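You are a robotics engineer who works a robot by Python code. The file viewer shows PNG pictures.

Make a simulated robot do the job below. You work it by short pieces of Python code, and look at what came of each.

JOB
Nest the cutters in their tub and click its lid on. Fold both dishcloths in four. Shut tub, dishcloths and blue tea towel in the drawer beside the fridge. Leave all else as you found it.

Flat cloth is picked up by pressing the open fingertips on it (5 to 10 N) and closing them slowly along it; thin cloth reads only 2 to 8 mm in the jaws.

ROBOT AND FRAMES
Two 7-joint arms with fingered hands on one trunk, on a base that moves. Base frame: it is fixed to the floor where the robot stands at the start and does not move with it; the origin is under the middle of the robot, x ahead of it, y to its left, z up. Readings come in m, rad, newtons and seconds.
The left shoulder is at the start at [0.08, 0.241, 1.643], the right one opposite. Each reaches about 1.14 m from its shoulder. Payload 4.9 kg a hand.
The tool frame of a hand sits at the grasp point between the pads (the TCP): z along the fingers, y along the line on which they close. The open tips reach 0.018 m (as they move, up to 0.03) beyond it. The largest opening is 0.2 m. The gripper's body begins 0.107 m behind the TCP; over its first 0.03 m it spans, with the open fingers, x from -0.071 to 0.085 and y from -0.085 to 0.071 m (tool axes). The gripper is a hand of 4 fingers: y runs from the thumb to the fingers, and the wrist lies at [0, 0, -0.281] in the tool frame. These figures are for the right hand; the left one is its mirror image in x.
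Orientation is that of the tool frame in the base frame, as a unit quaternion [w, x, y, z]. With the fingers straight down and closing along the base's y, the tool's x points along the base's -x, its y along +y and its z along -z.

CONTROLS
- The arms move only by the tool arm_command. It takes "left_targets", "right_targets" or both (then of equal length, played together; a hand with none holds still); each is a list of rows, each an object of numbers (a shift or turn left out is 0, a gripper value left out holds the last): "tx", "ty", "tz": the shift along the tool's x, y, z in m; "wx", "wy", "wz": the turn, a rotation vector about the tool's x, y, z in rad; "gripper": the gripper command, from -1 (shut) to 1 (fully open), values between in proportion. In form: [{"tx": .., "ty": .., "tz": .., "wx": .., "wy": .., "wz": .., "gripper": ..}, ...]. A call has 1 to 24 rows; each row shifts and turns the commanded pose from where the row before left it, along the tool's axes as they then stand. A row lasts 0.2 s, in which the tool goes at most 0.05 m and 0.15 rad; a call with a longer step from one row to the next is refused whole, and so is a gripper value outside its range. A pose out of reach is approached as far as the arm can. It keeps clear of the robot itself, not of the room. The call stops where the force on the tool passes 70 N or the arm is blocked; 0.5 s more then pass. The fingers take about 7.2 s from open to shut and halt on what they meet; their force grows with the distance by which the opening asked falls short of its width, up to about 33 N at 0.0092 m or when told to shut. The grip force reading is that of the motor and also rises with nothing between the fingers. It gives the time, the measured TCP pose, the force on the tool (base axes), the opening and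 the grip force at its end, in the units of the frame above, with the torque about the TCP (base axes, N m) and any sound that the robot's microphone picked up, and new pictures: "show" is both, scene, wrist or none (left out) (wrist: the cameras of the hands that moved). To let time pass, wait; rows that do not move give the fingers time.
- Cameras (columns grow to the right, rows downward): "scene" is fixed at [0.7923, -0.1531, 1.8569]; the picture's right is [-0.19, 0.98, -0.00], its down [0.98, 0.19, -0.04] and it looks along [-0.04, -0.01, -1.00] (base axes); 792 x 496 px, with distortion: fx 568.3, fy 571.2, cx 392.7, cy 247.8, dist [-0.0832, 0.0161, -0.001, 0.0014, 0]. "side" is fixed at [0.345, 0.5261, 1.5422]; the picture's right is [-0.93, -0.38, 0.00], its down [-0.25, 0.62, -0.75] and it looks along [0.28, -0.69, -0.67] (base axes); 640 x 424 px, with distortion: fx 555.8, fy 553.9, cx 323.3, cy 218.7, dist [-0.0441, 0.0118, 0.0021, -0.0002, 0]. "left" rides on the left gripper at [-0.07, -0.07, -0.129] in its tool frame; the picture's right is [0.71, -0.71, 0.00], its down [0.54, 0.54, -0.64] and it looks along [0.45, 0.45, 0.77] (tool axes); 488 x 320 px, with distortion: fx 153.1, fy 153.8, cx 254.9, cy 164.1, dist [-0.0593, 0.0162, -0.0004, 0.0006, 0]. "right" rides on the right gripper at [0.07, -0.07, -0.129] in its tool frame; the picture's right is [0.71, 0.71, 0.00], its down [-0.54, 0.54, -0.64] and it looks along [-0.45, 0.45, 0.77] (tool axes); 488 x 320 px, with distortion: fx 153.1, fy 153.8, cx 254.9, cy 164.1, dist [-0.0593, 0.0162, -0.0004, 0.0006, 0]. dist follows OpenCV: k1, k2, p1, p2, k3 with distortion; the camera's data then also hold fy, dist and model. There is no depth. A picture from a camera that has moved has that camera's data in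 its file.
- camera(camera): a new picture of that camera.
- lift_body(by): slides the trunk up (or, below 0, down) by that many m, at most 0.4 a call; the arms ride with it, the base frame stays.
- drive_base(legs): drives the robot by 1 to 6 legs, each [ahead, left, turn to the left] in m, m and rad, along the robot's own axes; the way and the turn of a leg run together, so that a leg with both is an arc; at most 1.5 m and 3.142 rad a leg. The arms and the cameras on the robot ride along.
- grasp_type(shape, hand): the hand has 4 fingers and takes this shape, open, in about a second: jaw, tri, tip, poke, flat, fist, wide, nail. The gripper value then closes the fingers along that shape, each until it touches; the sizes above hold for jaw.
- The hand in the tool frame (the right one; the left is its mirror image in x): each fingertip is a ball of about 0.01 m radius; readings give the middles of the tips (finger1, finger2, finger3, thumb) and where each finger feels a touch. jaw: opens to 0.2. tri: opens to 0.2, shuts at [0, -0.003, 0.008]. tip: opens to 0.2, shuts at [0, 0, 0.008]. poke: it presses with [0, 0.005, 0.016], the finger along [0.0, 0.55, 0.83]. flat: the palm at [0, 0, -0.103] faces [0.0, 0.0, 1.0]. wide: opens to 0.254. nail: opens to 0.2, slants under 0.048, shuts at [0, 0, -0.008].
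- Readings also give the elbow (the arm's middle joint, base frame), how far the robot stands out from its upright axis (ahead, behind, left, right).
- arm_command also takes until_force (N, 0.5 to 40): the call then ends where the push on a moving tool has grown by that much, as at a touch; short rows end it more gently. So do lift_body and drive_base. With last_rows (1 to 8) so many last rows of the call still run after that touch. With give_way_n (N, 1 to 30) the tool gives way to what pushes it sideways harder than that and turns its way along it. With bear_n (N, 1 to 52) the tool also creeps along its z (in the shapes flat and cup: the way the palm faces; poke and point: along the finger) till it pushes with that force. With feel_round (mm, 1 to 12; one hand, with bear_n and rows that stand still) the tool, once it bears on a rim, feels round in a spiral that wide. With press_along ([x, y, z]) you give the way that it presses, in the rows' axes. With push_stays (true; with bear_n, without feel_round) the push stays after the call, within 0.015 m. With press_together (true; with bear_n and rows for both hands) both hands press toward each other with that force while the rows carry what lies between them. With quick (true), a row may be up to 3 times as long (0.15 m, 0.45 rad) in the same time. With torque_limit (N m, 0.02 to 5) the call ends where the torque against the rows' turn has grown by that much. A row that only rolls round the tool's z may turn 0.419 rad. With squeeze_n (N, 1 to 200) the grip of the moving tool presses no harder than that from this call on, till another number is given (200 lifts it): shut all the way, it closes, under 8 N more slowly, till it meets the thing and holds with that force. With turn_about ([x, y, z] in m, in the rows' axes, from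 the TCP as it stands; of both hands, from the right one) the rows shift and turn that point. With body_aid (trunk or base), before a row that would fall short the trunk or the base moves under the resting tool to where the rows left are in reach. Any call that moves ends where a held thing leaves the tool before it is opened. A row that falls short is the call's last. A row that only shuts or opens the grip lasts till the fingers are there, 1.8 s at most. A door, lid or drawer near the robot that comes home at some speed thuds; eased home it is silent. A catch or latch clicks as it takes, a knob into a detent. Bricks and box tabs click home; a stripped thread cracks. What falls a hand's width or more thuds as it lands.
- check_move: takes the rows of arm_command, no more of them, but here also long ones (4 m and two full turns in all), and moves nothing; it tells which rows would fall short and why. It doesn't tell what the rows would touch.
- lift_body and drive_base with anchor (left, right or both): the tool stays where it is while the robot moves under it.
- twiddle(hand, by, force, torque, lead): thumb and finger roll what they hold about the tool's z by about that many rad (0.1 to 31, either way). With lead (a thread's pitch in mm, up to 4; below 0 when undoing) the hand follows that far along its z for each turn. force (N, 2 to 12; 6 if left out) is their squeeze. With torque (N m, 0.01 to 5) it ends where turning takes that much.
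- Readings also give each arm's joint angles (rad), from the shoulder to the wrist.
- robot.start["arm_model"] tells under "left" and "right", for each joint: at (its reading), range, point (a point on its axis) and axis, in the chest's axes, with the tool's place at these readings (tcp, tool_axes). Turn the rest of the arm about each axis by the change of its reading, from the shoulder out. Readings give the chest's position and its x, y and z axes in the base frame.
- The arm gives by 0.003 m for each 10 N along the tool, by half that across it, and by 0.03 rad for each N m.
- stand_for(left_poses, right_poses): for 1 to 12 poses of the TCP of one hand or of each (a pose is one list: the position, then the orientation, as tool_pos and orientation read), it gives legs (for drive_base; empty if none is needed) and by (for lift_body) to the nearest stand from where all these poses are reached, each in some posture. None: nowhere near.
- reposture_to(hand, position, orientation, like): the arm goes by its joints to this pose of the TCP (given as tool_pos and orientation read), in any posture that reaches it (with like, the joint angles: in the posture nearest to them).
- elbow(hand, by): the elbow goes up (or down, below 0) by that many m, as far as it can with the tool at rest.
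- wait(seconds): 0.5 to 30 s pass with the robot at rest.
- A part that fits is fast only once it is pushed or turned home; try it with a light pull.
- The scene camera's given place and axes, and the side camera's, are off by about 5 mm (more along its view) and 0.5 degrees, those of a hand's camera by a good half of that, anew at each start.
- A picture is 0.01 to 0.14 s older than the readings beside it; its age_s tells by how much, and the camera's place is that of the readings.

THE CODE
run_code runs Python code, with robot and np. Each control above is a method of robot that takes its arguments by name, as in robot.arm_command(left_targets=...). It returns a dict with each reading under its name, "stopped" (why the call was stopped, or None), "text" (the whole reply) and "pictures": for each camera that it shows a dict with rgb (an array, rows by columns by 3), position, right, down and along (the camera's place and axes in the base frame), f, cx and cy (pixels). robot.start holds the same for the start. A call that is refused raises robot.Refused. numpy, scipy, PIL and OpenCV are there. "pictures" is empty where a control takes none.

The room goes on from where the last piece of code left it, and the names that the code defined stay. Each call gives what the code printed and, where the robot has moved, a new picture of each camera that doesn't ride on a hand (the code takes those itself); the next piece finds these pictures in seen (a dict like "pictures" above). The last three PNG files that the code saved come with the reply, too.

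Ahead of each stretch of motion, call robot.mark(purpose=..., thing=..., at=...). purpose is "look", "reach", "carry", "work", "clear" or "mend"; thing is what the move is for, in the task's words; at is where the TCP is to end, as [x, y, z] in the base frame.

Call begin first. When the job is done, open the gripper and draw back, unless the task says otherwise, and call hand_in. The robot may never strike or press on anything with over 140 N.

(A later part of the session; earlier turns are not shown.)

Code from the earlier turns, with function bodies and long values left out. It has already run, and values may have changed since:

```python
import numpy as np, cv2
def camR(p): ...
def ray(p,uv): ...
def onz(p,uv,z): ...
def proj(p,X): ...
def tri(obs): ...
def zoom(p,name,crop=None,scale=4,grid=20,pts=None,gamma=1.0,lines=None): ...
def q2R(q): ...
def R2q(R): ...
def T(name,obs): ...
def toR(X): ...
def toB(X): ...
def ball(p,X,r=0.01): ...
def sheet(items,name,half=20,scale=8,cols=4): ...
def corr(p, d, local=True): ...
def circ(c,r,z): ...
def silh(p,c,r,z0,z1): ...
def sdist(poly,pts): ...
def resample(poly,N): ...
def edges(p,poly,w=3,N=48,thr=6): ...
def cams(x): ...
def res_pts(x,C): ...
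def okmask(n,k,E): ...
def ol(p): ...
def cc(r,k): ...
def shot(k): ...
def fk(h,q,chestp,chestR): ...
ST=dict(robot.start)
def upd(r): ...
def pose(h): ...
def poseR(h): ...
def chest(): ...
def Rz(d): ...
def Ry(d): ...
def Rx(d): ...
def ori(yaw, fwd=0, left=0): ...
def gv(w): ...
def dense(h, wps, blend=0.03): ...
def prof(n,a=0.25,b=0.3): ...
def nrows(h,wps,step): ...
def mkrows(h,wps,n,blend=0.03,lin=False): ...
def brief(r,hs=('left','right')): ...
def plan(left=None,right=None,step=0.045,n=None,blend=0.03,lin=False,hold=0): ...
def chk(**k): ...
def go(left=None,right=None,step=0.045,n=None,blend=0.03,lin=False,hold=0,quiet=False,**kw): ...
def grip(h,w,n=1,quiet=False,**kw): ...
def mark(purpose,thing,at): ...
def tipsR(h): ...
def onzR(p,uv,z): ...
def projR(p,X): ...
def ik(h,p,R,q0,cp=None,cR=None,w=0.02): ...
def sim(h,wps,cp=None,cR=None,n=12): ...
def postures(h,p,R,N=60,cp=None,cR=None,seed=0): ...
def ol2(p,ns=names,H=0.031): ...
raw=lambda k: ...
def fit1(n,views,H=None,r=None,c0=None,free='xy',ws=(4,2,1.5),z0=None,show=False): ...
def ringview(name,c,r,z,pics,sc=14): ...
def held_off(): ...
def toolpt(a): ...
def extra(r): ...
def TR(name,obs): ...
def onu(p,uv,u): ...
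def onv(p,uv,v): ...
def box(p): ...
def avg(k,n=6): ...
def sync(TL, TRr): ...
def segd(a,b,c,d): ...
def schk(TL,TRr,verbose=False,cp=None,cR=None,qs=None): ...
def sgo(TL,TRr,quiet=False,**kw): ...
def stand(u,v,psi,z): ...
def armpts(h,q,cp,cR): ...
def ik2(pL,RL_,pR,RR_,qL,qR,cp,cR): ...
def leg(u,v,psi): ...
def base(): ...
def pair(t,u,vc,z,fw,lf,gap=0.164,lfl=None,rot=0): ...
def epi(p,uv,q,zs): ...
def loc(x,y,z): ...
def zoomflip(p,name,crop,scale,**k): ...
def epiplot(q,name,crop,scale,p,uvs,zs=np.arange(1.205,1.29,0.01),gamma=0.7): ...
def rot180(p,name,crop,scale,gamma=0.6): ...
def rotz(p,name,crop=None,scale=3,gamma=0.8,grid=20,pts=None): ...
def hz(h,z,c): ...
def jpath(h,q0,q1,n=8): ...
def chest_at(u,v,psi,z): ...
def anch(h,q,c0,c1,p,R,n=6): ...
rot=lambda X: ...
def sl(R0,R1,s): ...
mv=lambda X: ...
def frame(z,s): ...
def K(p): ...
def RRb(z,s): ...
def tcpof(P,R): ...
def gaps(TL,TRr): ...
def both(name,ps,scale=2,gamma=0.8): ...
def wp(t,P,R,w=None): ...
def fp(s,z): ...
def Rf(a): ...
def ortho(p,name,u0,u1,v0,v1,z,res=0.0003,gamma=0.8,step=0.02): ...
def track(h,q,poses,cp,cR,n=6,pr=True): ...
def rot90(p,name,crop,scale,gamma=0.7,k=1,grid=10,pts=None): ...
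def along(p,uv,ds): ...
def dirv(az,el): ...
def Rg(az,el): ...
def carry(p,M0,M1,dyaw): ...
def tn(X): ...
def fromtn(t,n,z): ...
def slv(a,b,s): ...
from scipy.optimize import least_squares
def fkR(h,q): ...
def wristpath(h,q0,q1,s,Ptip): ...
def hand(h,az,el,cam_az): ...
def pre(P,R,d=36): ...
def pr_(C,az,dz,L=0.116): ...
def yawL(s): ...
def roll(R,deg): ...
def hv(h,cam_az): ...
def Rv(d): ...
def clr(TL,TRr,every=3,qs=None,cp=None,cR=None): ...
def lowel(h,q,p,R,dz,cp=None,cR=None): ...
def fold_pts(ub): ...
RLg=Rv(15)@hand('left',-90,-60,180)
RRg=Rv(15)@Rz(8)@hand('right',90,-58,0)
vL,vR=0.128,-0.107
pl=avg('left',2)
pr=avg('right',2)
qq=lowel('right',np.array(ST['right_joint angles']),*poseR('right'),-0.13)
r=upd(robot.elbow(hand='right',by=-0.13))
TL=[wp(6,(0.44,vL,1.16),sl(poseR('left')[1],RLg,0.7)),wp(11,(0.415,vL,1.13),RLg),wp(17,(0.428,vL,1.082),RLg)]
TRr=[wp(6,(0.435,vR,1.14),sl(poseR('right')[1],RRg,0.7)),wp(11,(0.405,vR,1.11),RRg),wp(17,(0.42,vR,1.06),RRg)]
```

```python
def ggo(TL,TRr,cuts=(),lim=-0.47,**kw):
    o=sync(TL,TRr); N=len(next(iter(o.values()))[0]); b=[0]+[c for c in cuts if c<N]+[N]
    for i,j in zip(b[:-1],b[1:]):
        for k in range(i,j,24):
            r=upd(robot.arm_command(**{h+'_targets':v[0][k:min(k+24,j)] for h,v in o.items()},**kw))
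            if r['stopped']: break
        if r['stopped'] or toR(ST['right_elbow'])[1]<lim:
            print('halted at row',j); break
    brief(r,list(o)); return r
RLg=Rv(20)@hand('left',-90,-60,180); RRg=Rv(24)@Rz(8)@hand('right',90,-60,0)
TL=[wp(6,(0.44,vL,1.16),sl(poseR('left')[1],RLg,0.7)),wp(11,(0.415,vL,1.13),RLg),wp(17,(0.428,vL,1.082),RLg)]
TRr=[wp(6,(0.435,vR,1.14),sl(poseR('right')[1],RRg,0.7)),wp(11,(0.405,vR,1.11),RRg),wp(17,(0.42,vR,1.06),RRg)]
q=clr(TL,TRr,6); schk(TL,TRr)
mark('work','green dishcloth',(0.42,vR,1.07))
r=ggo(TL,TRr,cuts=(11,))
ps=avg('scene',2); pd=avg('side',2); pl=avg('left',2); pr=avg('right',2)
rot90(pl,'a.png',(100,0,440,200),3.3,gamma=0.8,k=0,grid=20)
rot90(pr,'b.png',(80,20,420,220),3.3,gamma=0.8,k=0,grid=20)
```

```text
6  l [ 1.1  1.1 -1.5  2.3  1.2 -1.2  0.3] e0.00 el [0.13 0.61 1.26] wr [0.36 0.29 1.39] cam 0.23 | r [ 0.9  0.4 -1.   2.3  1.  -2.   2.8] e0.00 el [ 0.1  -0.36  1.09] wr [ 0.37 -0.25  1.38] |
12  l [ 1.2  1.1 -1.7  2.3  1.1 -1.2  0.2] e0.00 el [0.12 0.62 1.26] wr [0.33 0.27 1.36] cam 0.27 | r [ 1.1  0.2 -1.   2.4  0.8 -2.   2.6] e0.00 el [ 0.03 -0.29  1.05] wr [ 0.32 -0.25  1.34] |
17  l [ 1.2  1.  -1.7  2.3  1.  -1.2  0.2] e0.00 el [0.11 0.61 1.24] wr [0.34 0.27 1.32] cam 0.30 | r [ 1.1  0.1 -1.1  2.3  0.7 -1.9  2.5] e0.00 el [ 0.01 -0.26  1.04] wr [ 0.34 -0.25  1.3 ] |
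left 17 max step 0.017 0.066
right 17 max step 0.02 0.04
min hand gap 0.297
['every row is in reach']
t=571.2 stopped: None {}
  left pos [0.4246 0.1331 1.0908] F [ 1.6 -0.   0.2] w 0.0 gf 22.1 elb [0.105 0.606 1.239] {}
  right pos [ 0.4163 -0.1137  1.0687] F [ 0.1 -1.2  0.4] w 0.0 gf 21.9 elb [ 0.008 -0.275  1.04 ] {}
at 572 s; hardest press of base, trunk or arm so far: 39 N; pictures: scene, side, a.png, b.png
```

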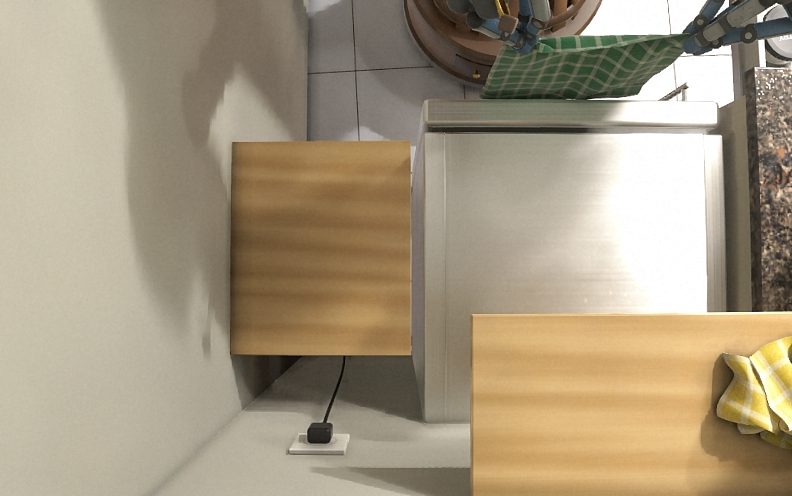

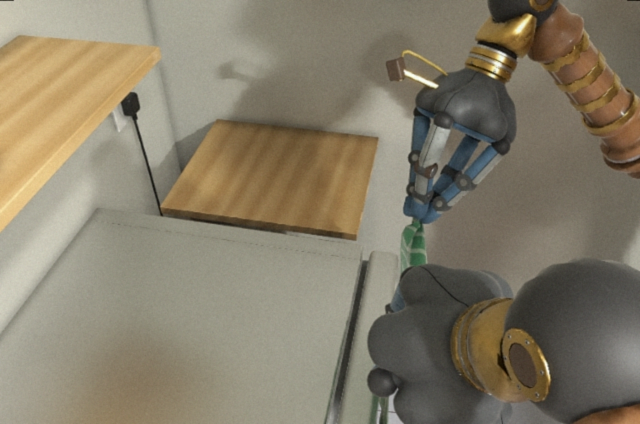

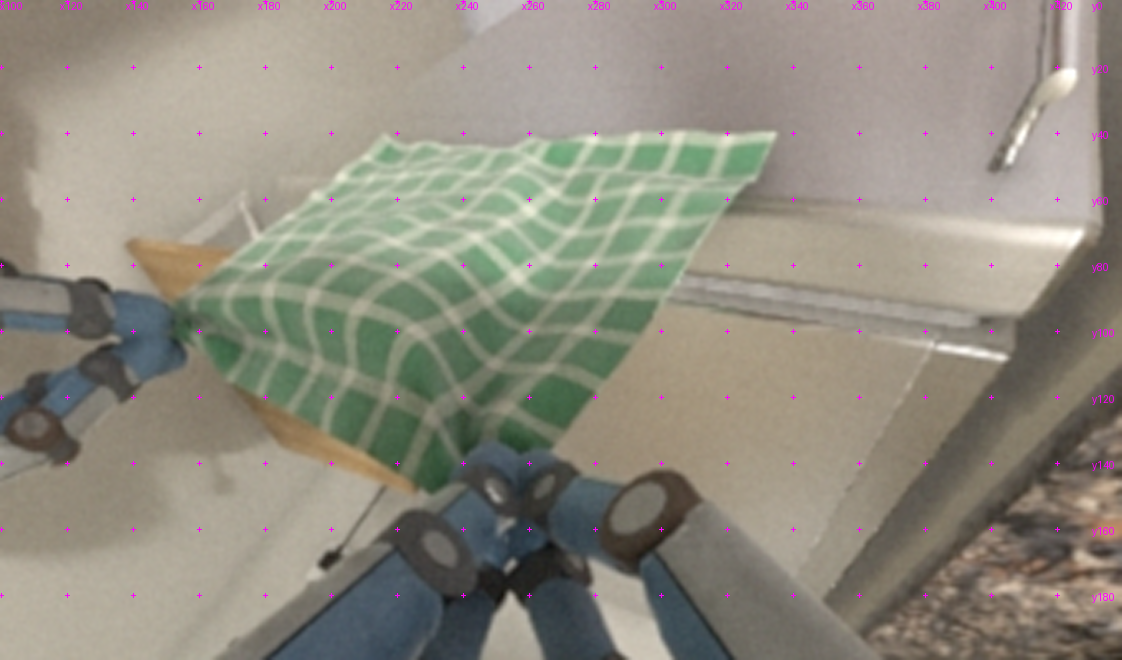

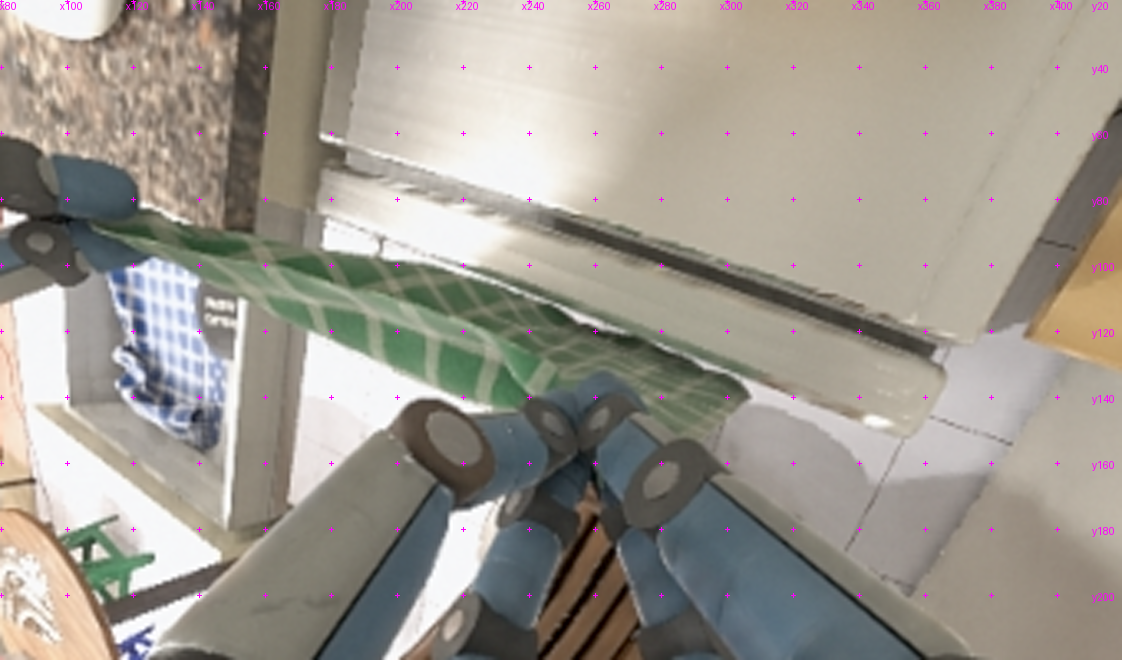

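```python
XA=TR('A',[(pl,(216.5,41)),(pr,(307,140)),(ps,(481,97))]); XB=TR('B',[(pl,(335,39.5)),(ps,(636,95))])
TL=[wp(5,(0.468,vL,1.07),RLg),wp(12,(0.535,vL,1.026),RLg)]
TRr=[wp(5,(0.462,vR,1.048),RRg),wp(12,(0.532,vR,1.004),RRg)]
q=clr(TL,TRr,6)
mark('work','green dishcloth',(0.53,vR,1.01))
r=ggo(TL,TRr)
ps=avg('scene',2); pd=avg('side',2); pl=avg('left',2); pr=avg('right',2)
rot90(pl,'a.png',(100,0,440,200),3.3,gamma=0.8,k=0,grid=20)
rot90(pd,'b.png',(260,200,460,424),4.5,gamma=0.8,k=0,grid=20)
rot90(ps,'c.png',(440,50,720,190),4,gamma=0.8,k=0,grid=20)
```

```text
A [ 0.427  -0.1379  0.8065] [array([0., 0.]), array([-0.4, -0.6]), array([-0.8, -0.5])]
B [0.4222 0.1516 0.8161] [array([1.6, 2.2]), array([-2. , -1.5])]
6  l [ 1.1  1.  -1.7  2.1  1.1 -1.2  0.1] e0.00 el [0.14 0.59 1.24] wr [0.39 0.27 1.3 ] cam 0.29 | r [ 1.1  0.3 -1.2  2.1  0.8 -1.8  2.5] e0.00 el [ 0.05 -0.33  1.06] wr [ 0.39 -0.25  1.28] |
12  l [ 1.   1.  -1.7  1.9  1.1 -1.1 -0. ] e0.00 el [0.16 0.57 1.23] wr [0.45 0.27 1.26] cam 0.31 | r [ 1.   0.4 -1.1  1.9  0.8 -1.6  2.5] e0.00 el [ 0.08 -0.35  1.08] wr [ 0.45 -0.25  1.24] |
t=574.4 stopped: None {}
  left pos [0.5319 0.1325 1.0351] F [ 1.  -0.5 -0.3] w 0.0 gf 21.9 elb [0.157 0.572 1.235] {}
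  right pos [ 0.5293 -0.1127  1.013 ] F [-0.2 -1.2  1.1] w 0.0 gf 22.0 elb [ 0.078 -0.349  1.074] {}
at 575 s; hardest press of base, trunk or arm so far: 39 N; pictures: scene, side, a.png, b.png, c.png
```

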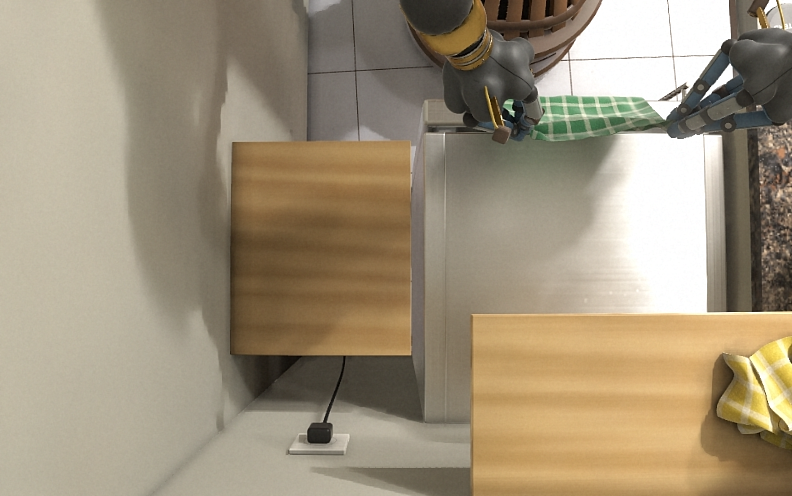

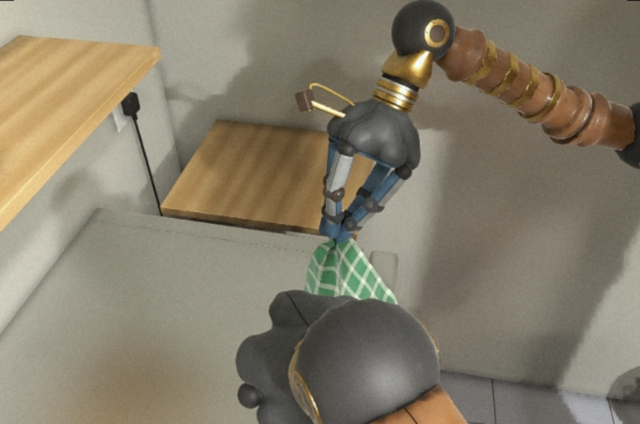

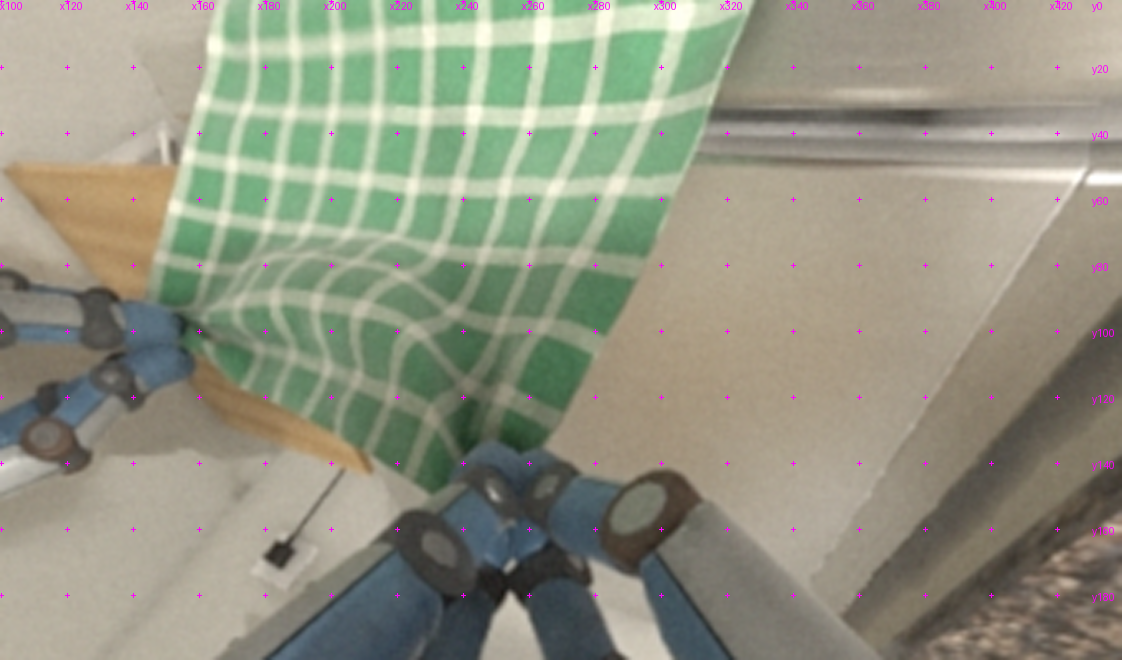

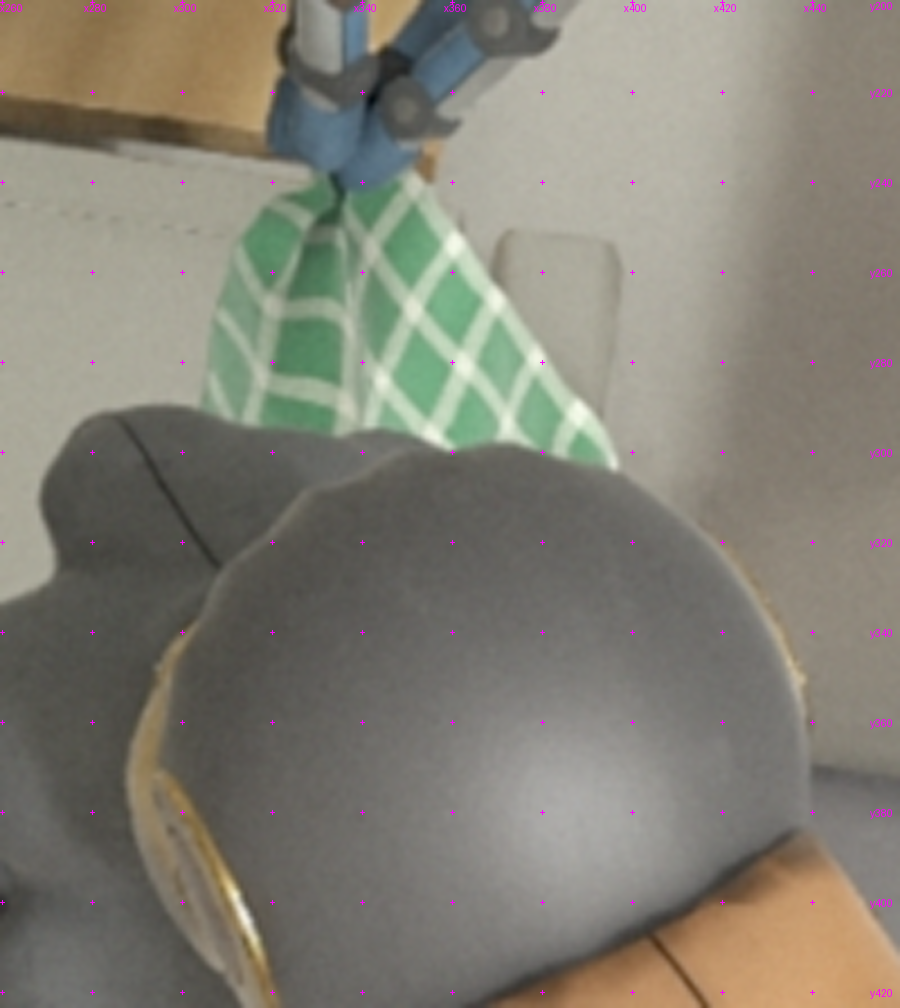

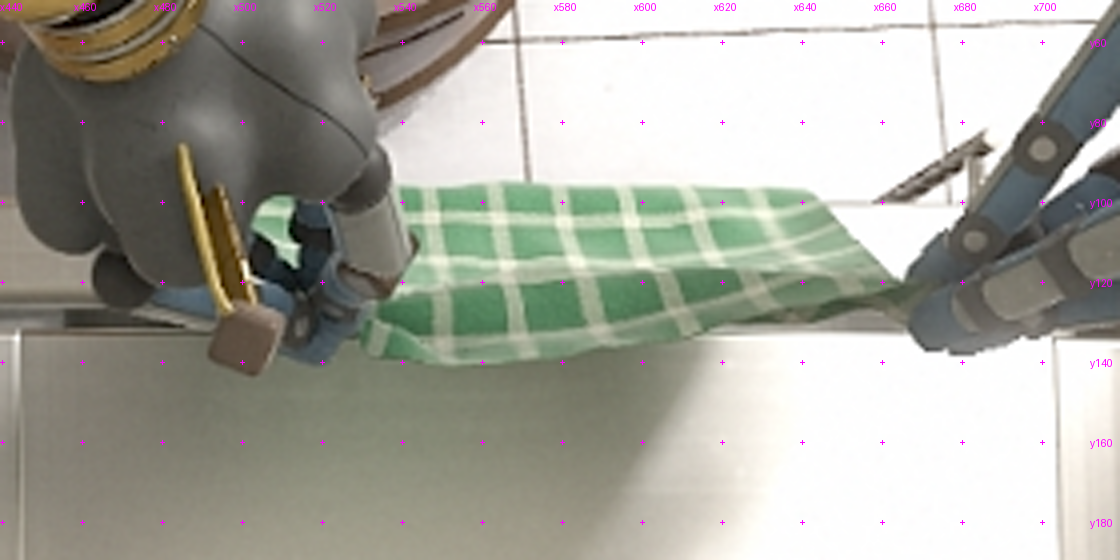

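```python
def rowfit(p,uvs,idx):
    def f(x):
        P=np.array([[x[0]+x[3]*(i-5)*0.0296,x[2]+(i-5)*0.0296,x[1]] for i in idx]); return (np.array([np.ravel(projR(p,X)) for X in P])-np.array(uvs)).ravel()
    s=least_squares(f,[0.5,0.92,0.0,0]); return s.x,np.abs(s.fun).max()
idx=[0.1,1.1,3.1,5.1,7.1,9.1,10]
print(rowfit(pl,[(164.5,14),(176.5,14),(201.5,13),(229.5,11.5),(264,9.5),(304,5),(326,2)],idx))
print(rowfit(pl,[(161.5,30),(174,31.5),(200,33.5),(229.5,34.5),(262.5,34.5),(299,32.5),(316,29)],idx))
print(rowfit(pl,[(157,48),(169.5,50),(196,53),(224.5,55.5),(254.5,56.5),(287,56.5),(305,56)],idx))
rot90(pr,'a.png',(80,0,420,220),3.3,gamma=0.8,k=0,grid=20)
for uv in [(642,97),(600,96),(560,95),(550,103.5),(600,104),(550,115),(600,115)]:
    print(uv,[onzR(ps,uv,z).round(3) for z in (0.83,0.85,0.87,0.90)])
```

```text
(array([ 0.458 ,  0.8492, -0.0054,  0.0178]), np.float64(2.3045310902909932))
(array([ 0.4784,  0.8693, -0.0047,  0.0253]), np.float64(4.557000312723147))
(array([ 0.4986,  0.8927, -0.0097,  0.0227]), np.float64(5.746745624522447))
(642, 97) [array([0.433, 0.161, 0.83 ]), array([0.439, 0.152, 0.85 ]), array([0.445, 0.143, 0.87 ]), array([0.454, 0.129, 0.9  ])]
(600, 96) [array([0.432, 0.081, 0.83 ]), array([0.438, 0.074, 0.85 ]), array([0.444, 0.066, 0.87 ]), array([0.453, 0.055, 0.9  ])]
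(560, 95) [array([0.431, 0.006, 0.83 ]), array([0.437, 0.   , 0.85 ]), array([ 0.443, -0.006,  0.87 ]), array([ 0.452, -0.015,  0.9  ])]
(550, 103.5) [array([ 0.447, -0.013,  0.83 ]), array([ 0.453, -0.018,  0.85 ]), array([ 0.458, -0.024,  0.87 ]), array([ 0.467, -0.032,  0.9  ])]
(600, 104) [array([0.447, 0.081, 0.83 ]), array([0.453, 0.073, 0.85 ]), array([0.459, 0.066, 0.87 ]), array([0.467, 0.055, 0.9  ])]
(550, 115) [array([ 0.468, -0.013,  0.83 ]), array([ 0.474, -0.019,  0.85 ]), array([ 0.479, -0.024,  0.87 ]), array([ 0.487, -0.033,  0.9  ])]
(600, 115) [array([0.468, 0.08 , 0.83 ]), array([0.473, 0.073, 0.85 ]), array([0.478, 0.065, 0.87 ]), array([0.487, 0.054, 0.9  ])]
at 575 s; hardest press of base, trunk or arm so far: 39 N; pictures: a.png
```

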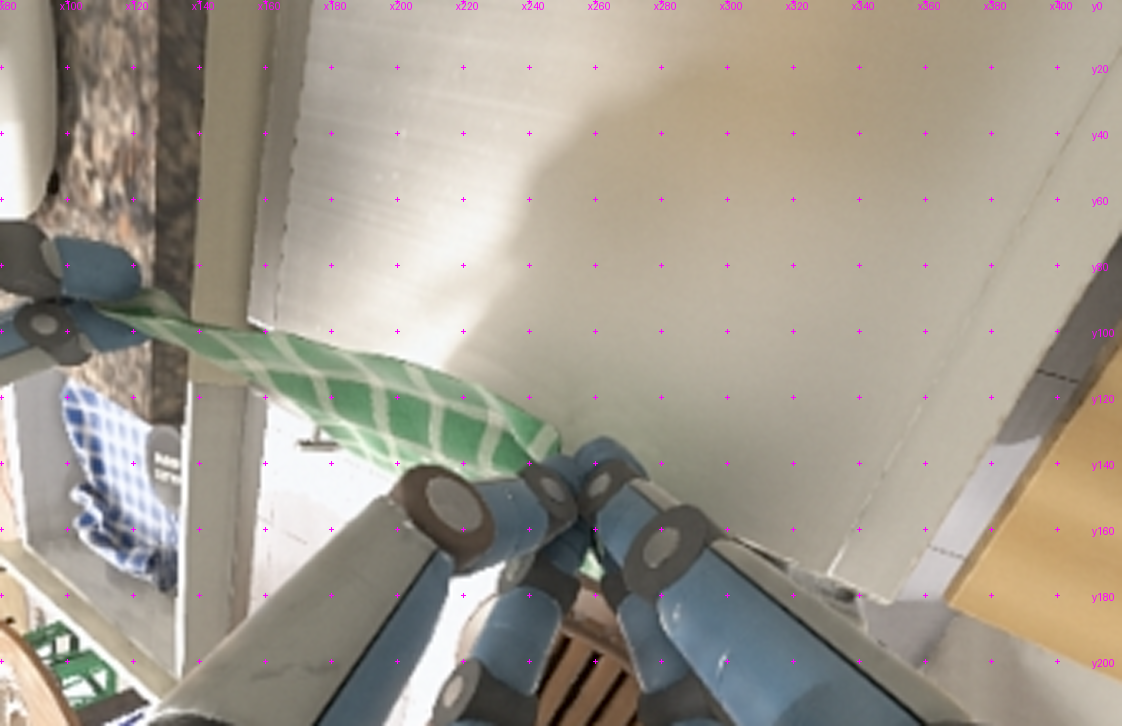

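```python
TL=[wp(9,(0.612,vL,0.98),RLg)]
TRr=[wp(9,(0.61,vR,0.958),RRg)]
q=clr(TL,TRr,9)
r=ggo(TL,TRr)
ps=avg('scene',3); pd=avg('side',3); pl=avg('left',2); pr=avg('right',2)
rot90(pd,'b.png',(240,200,460,424),4.5,gamma=0.8,k=0,grid=20)
rot90(ps,'c.png',(460,70,700,200),4.8,gamma=0.8,k=0,grid=10)
for y in (85,90,95,100,105,110,115,120): print(y,onzR(ps,(580,y),0.853)[0].round(3),end='; ')
```

```text
9  l [ 0.9  1.  -1.6  1.6  1.2 -1.  -0.2] e0.00 el [0.2  0.54 1.23] wr [0.53 0.27 1.22] cam 0.33 | r [ 0.8  0.5 -1.1  1.6  0.9 -1.4  2.5] e0.00 el [ 0.14 -0.36  1.11] wr [ 0.53 -0.25  1.2 ] |
t=577.0 stopped: None {}
  left pos [0.6093 0.1339 0.9895] F [ 1.5 -0.9 -0.1] w 0.0 gf 21.8 elb [0.199 0.536 1.234] {}
  right pos [ 0.6065 -0.1125  0.9668] F [-0.8  0.5  1.3] w 0.0 gf 22.2 elb [ 0.134 -0.365  1.102] {}
85 0.419; 90 0.428; 95 0.438; 100 0.447; 105 0.456; 110 0.465; 115 0.474; 120 0.483;
at 578 s; hardest press of base, trunk or arm so far: 39 N; pictures: scene, side, b.png, c.png
```

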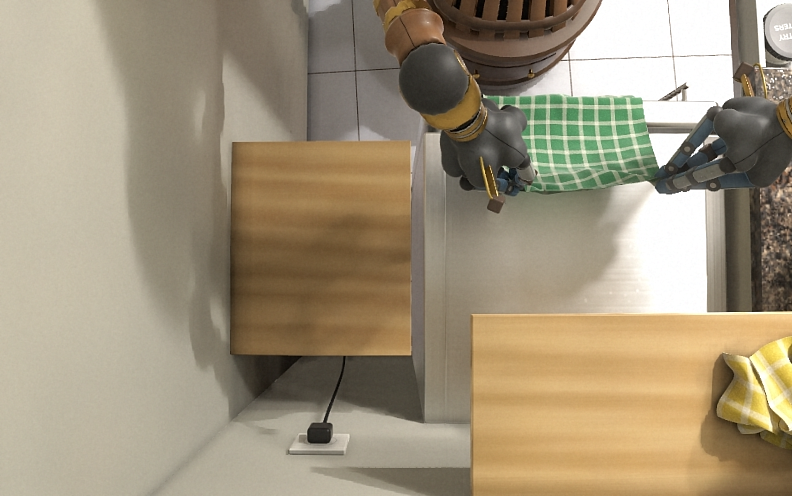

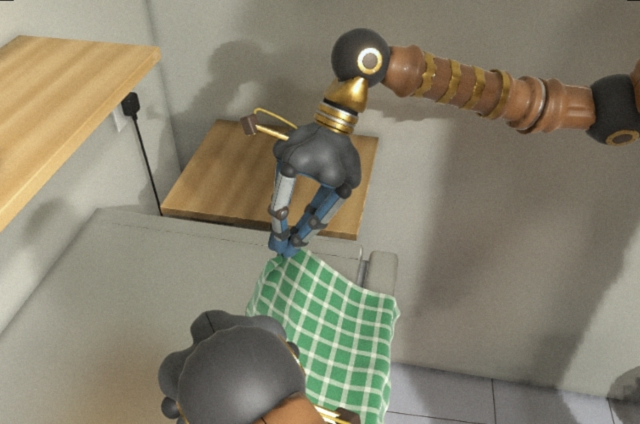

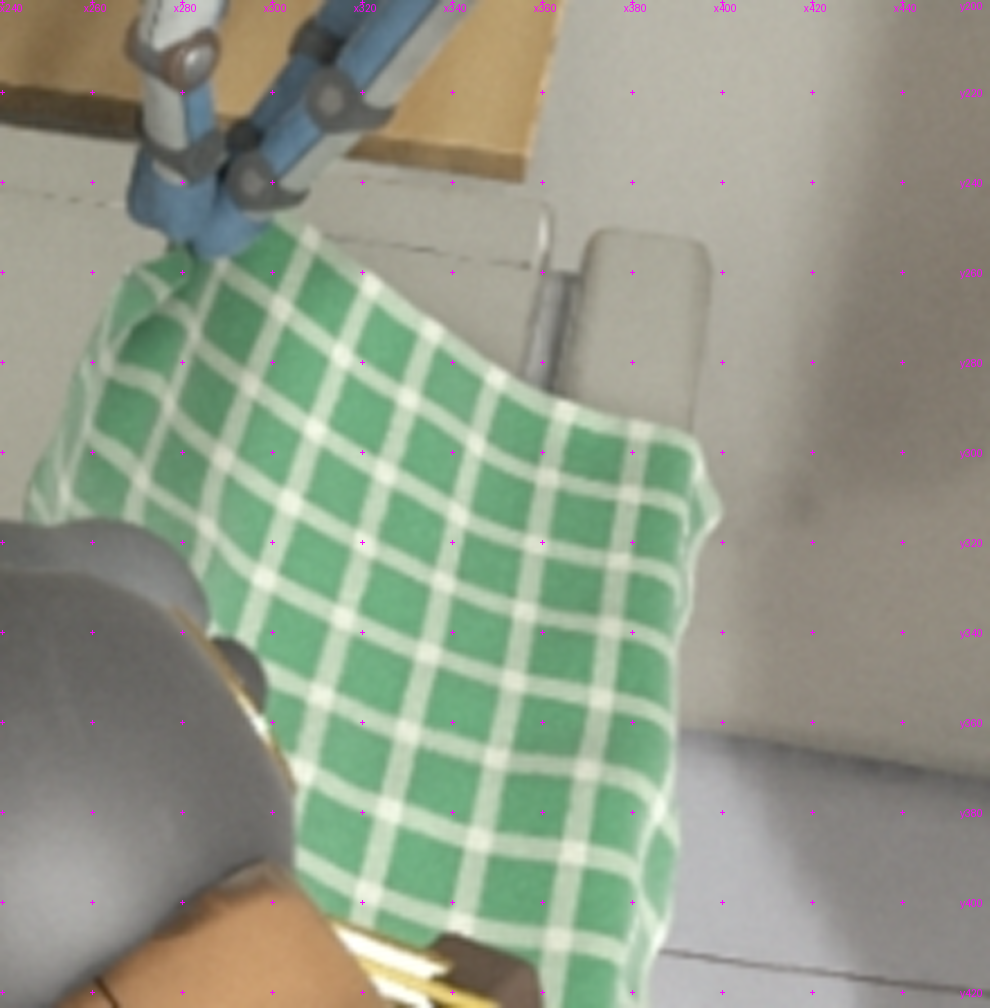

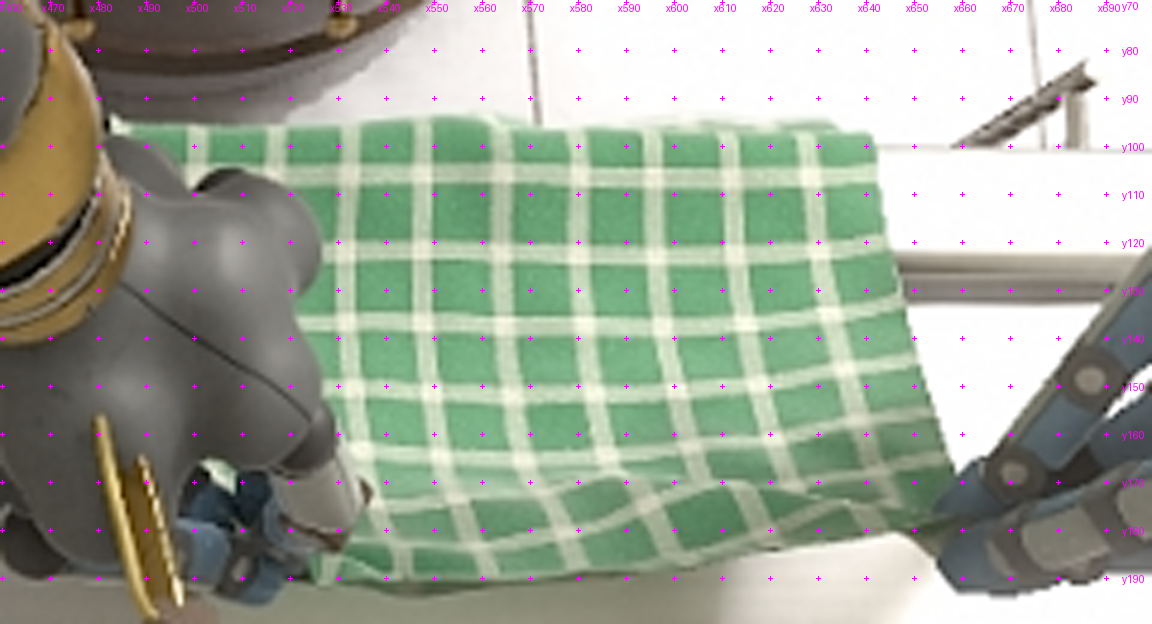

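```python
for k,a,b in [(2,(532,105.7),(375.3,338.5)),(3,(532,121.5),(356.5,335)),(4,(532.5,136.5),(338,329)),(5,(533,151),(320,320)),(6,(534,165),(304,311))]:
    TR('k%d'%k,[(ps,a),(pd,b)])
TR('A',[(ps,(482.5,94.5)),(pd,(399,313))])
print(tipsR('right').mean(0),tipsR('left').mean(0))
```

```text
k2 [ 0.4565 -0.0513  0.8503] [array([-0.1, -0.2]), array([-0.2,  0. ])]
k3 [ 0.4852 -0.0519  0.8503] [array([-0.1, -0.3]), array([-0.3,  0.1])]
k4 [ 0.5138 -0.053   0.8561] [array([-0.1, -0.2]), array([-0.3,  0.1])]
k5 [ 0.5421 -0.0554  0.8676] [array([-0.1, -0.3]), array([-0.3,  0.1])]
k6 [ 0.568  -0.0575  0.8798] [array([-0.3, -0.9]), array([-1.1,  0.2])]
A [ 0.4256 -0.1348  0.8148] [array([-0. , -0.1]), array([-0.1,  0. ])]
[ 0.6102 -0.1092  0.9555] [0.6134 0.1268 0.9798]
at 578 s; hardest press of base, trunk or arm so far: 39 N; pictures: none, as the robot has not moved
```

```python
TL=[wp(4,(0.638,vL,0.98),RLg)]
TRr=[wp(4,(0.636,vR,0.958),RRg)]
r=ggo(TL,TRr)
ps=avg('scene',3); pd=avg('side',3)
rot90(pd,'b.png',(240,200,460,424),4.5,gamma=0.8,k=0,grid=20)
rot90(ps,'c.png',(460,70,700,220),4.8,gamma=0.8,k=0,grid=10)
```

```text
t=579.6 stopped: None {}
  left pos [0.6345 0.1332 0.9882] F [ 3.3 -1.   0.2] w 0.0 gf 22.0 elb [0.217 0.525 1.244] {}
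  right pos [ 0.6329 -0.112   0.9668] F [-0.6 -1.4  1.9] w 0.0 gf 22.3 elb [ 0.158 -0.371  1.118] {}
at 580 s; hardest press of base, trunk or arm so far: 39 N; pictures: scene, side, b.png, c.png
```

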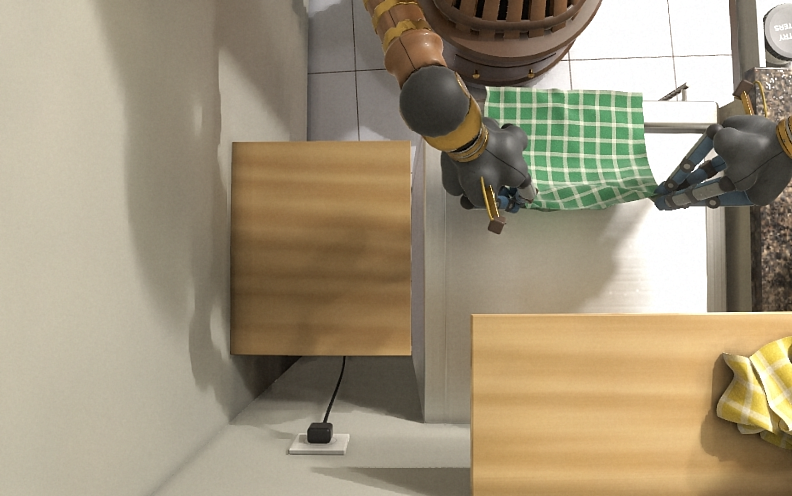

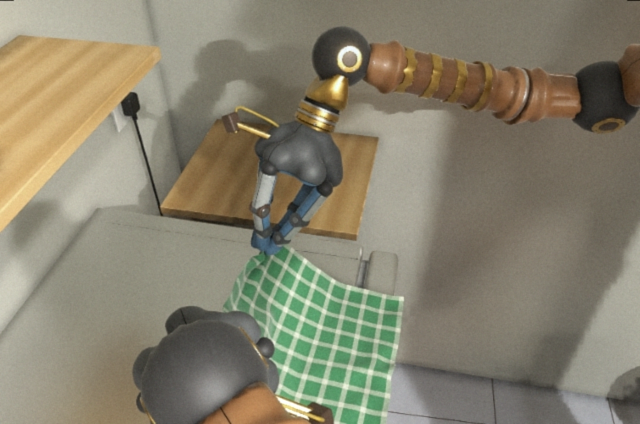

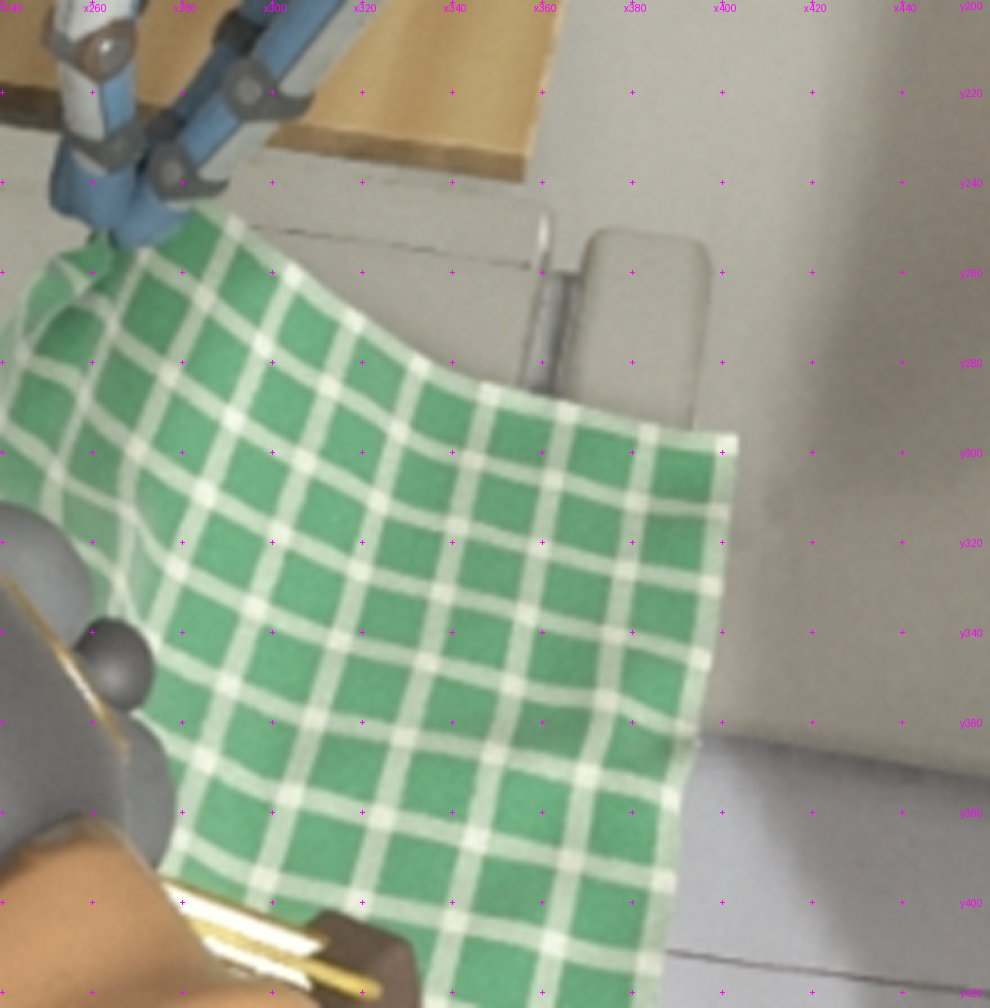

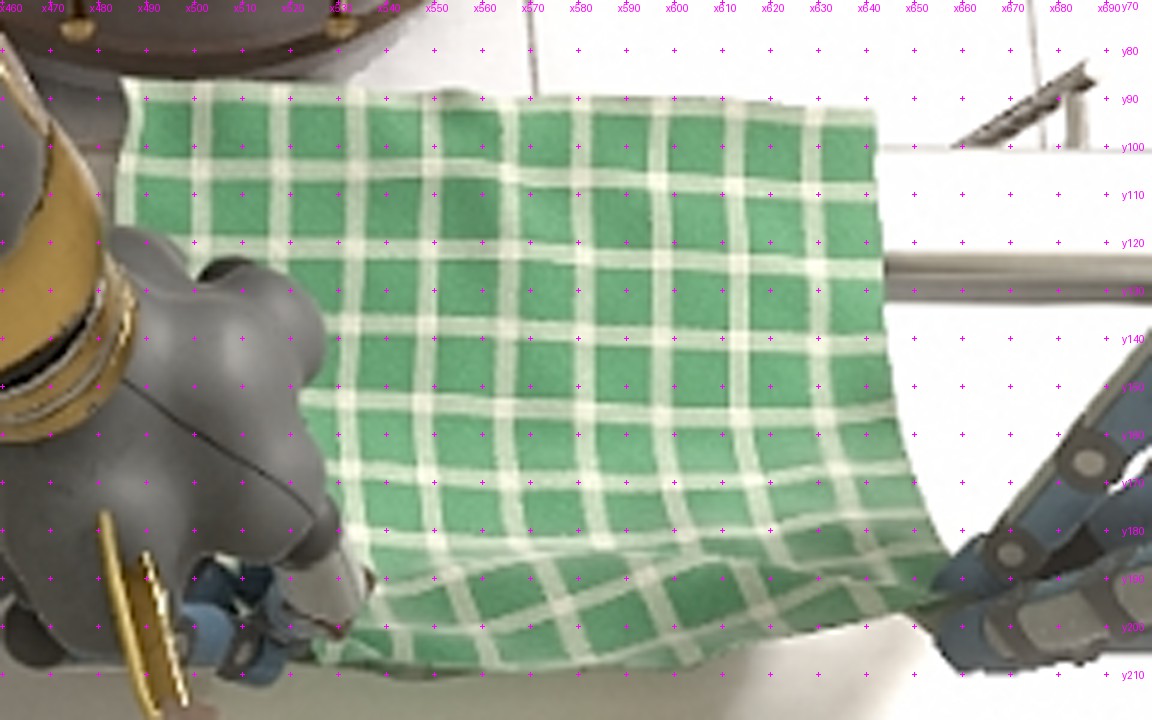

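```python
RLe=Rv(38)@hand('left',-90,-66,180); RRe=Rv(40)@Rz(4)@hand('right',90,-62,0)
TL=[wp(6,(0.585,vL,0.958),sl(RLg,RLe,0.2)),wp(11,(0.53,vL,0.936),sl(RLg,RLe,0.65)),wp(16,(0.492,vL,0.908),RLe)]
TRr=[wp(6,(0.58,vR,0.945),sl(RRg,RRe,0.2)),wp(11,(0.525,vR,0.923),sl(RRg,RRe,0.65)),wp(16,(0.492,vR,0.90),RRe)]
q=clr(TL,TRr,4); schk(TL,TRr)
mark('work','green dishcloth',(0.486,vR,0.907))
r=ggo(TL,TRr)
ps=avg('scene',3); pd=avg('side',3); pl=avg('left',3); pr=avg('right',3)
rot90(pd,'b.png',(270,230,460,424),5,gamma=0.8,k=0,grid=20)
rot90(ps,'c.png',(460,70,700,200),4.8,gamma=0.8,k=0,grid=10)
rot90(pl,'a.png',(80,0,440,220),3,gamma=0.8,k=0,grid=20)
```

```text
4  l [ 0.9  1.  -1.6  1.7  1.1 -1.  -0.2] e0.00 el [0.2  0.54 1.23] wr [0.51 0.27 1.2 ] cam 0.34 | r [ 0.9  0.5 -1.1  1.7  0.8 -1.4  2.4] e0.00 el [ 0.12 -0.36  1.1 ] wr [ 0.51 -0.25  1.19] |
8  l [ 1.   0.9 -1.7  1.8  0.9 -0.9 -0.1] e0.00 el [0.15 0.55 1.2 ] wr [0.45 0.26 1.18] cam 0.38 | r [ 1.1  0.3 -1.1  1.8  0.7 -1.4  2.3] e0.00 el [ 0.05 -0.31  1.06] wr [ 0.45 -0.25  1.17] |
12  l [ 1.2  0.8 -1.9  2.   0.6 -0.9 -0. ] e0.00 el [0.09 0.55 1.16] wr [0.38 0.25 1.15] cam 0.43 | r [ 1.2 -0.1 -1.1  1.9  0.5 -1.4  2. ] e0.00 el [-0.02 -0.19  1.03] wr [ 0.38 -0.25  1.13] |
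16  l [ 1.3  0.8 -2.   2.   0.4 -0.9  0. ] e0.00 el [0.04 0.55 1.14] wr [0.33 0.25 1.12] cam 0.47 | r [ 1.2 -0.3 -0.9  2.   0.5 -1.4  1.8] e0.00 el [-0.06 -0.12  1.04] wr [ 0.33 -0.24  1.1 ] |
left 16 max step 0.013 0.034
right 16 max step 0.013 0.03
min hand gap 0.289
['every row is in reach']
t=583.5 stopped: None {}
  left pos [0.4857 0.1338 0.916 ] F [ 0.8 -0.7  0.6] w 0.0 gf 22.2 elb [0.038 0.545 1.142] {}
  right pos [ 0.4858 -0.1113  0.9079] F [ 0.2 -0.6  1.4] w 0.0 gf 22.2 elb [-0.053 -0.098  1.047] {}
at 584 s; hardest press of base, trunk or arm so far: 39 N; pictures: scene, side, b.png, c.png, a.png
```

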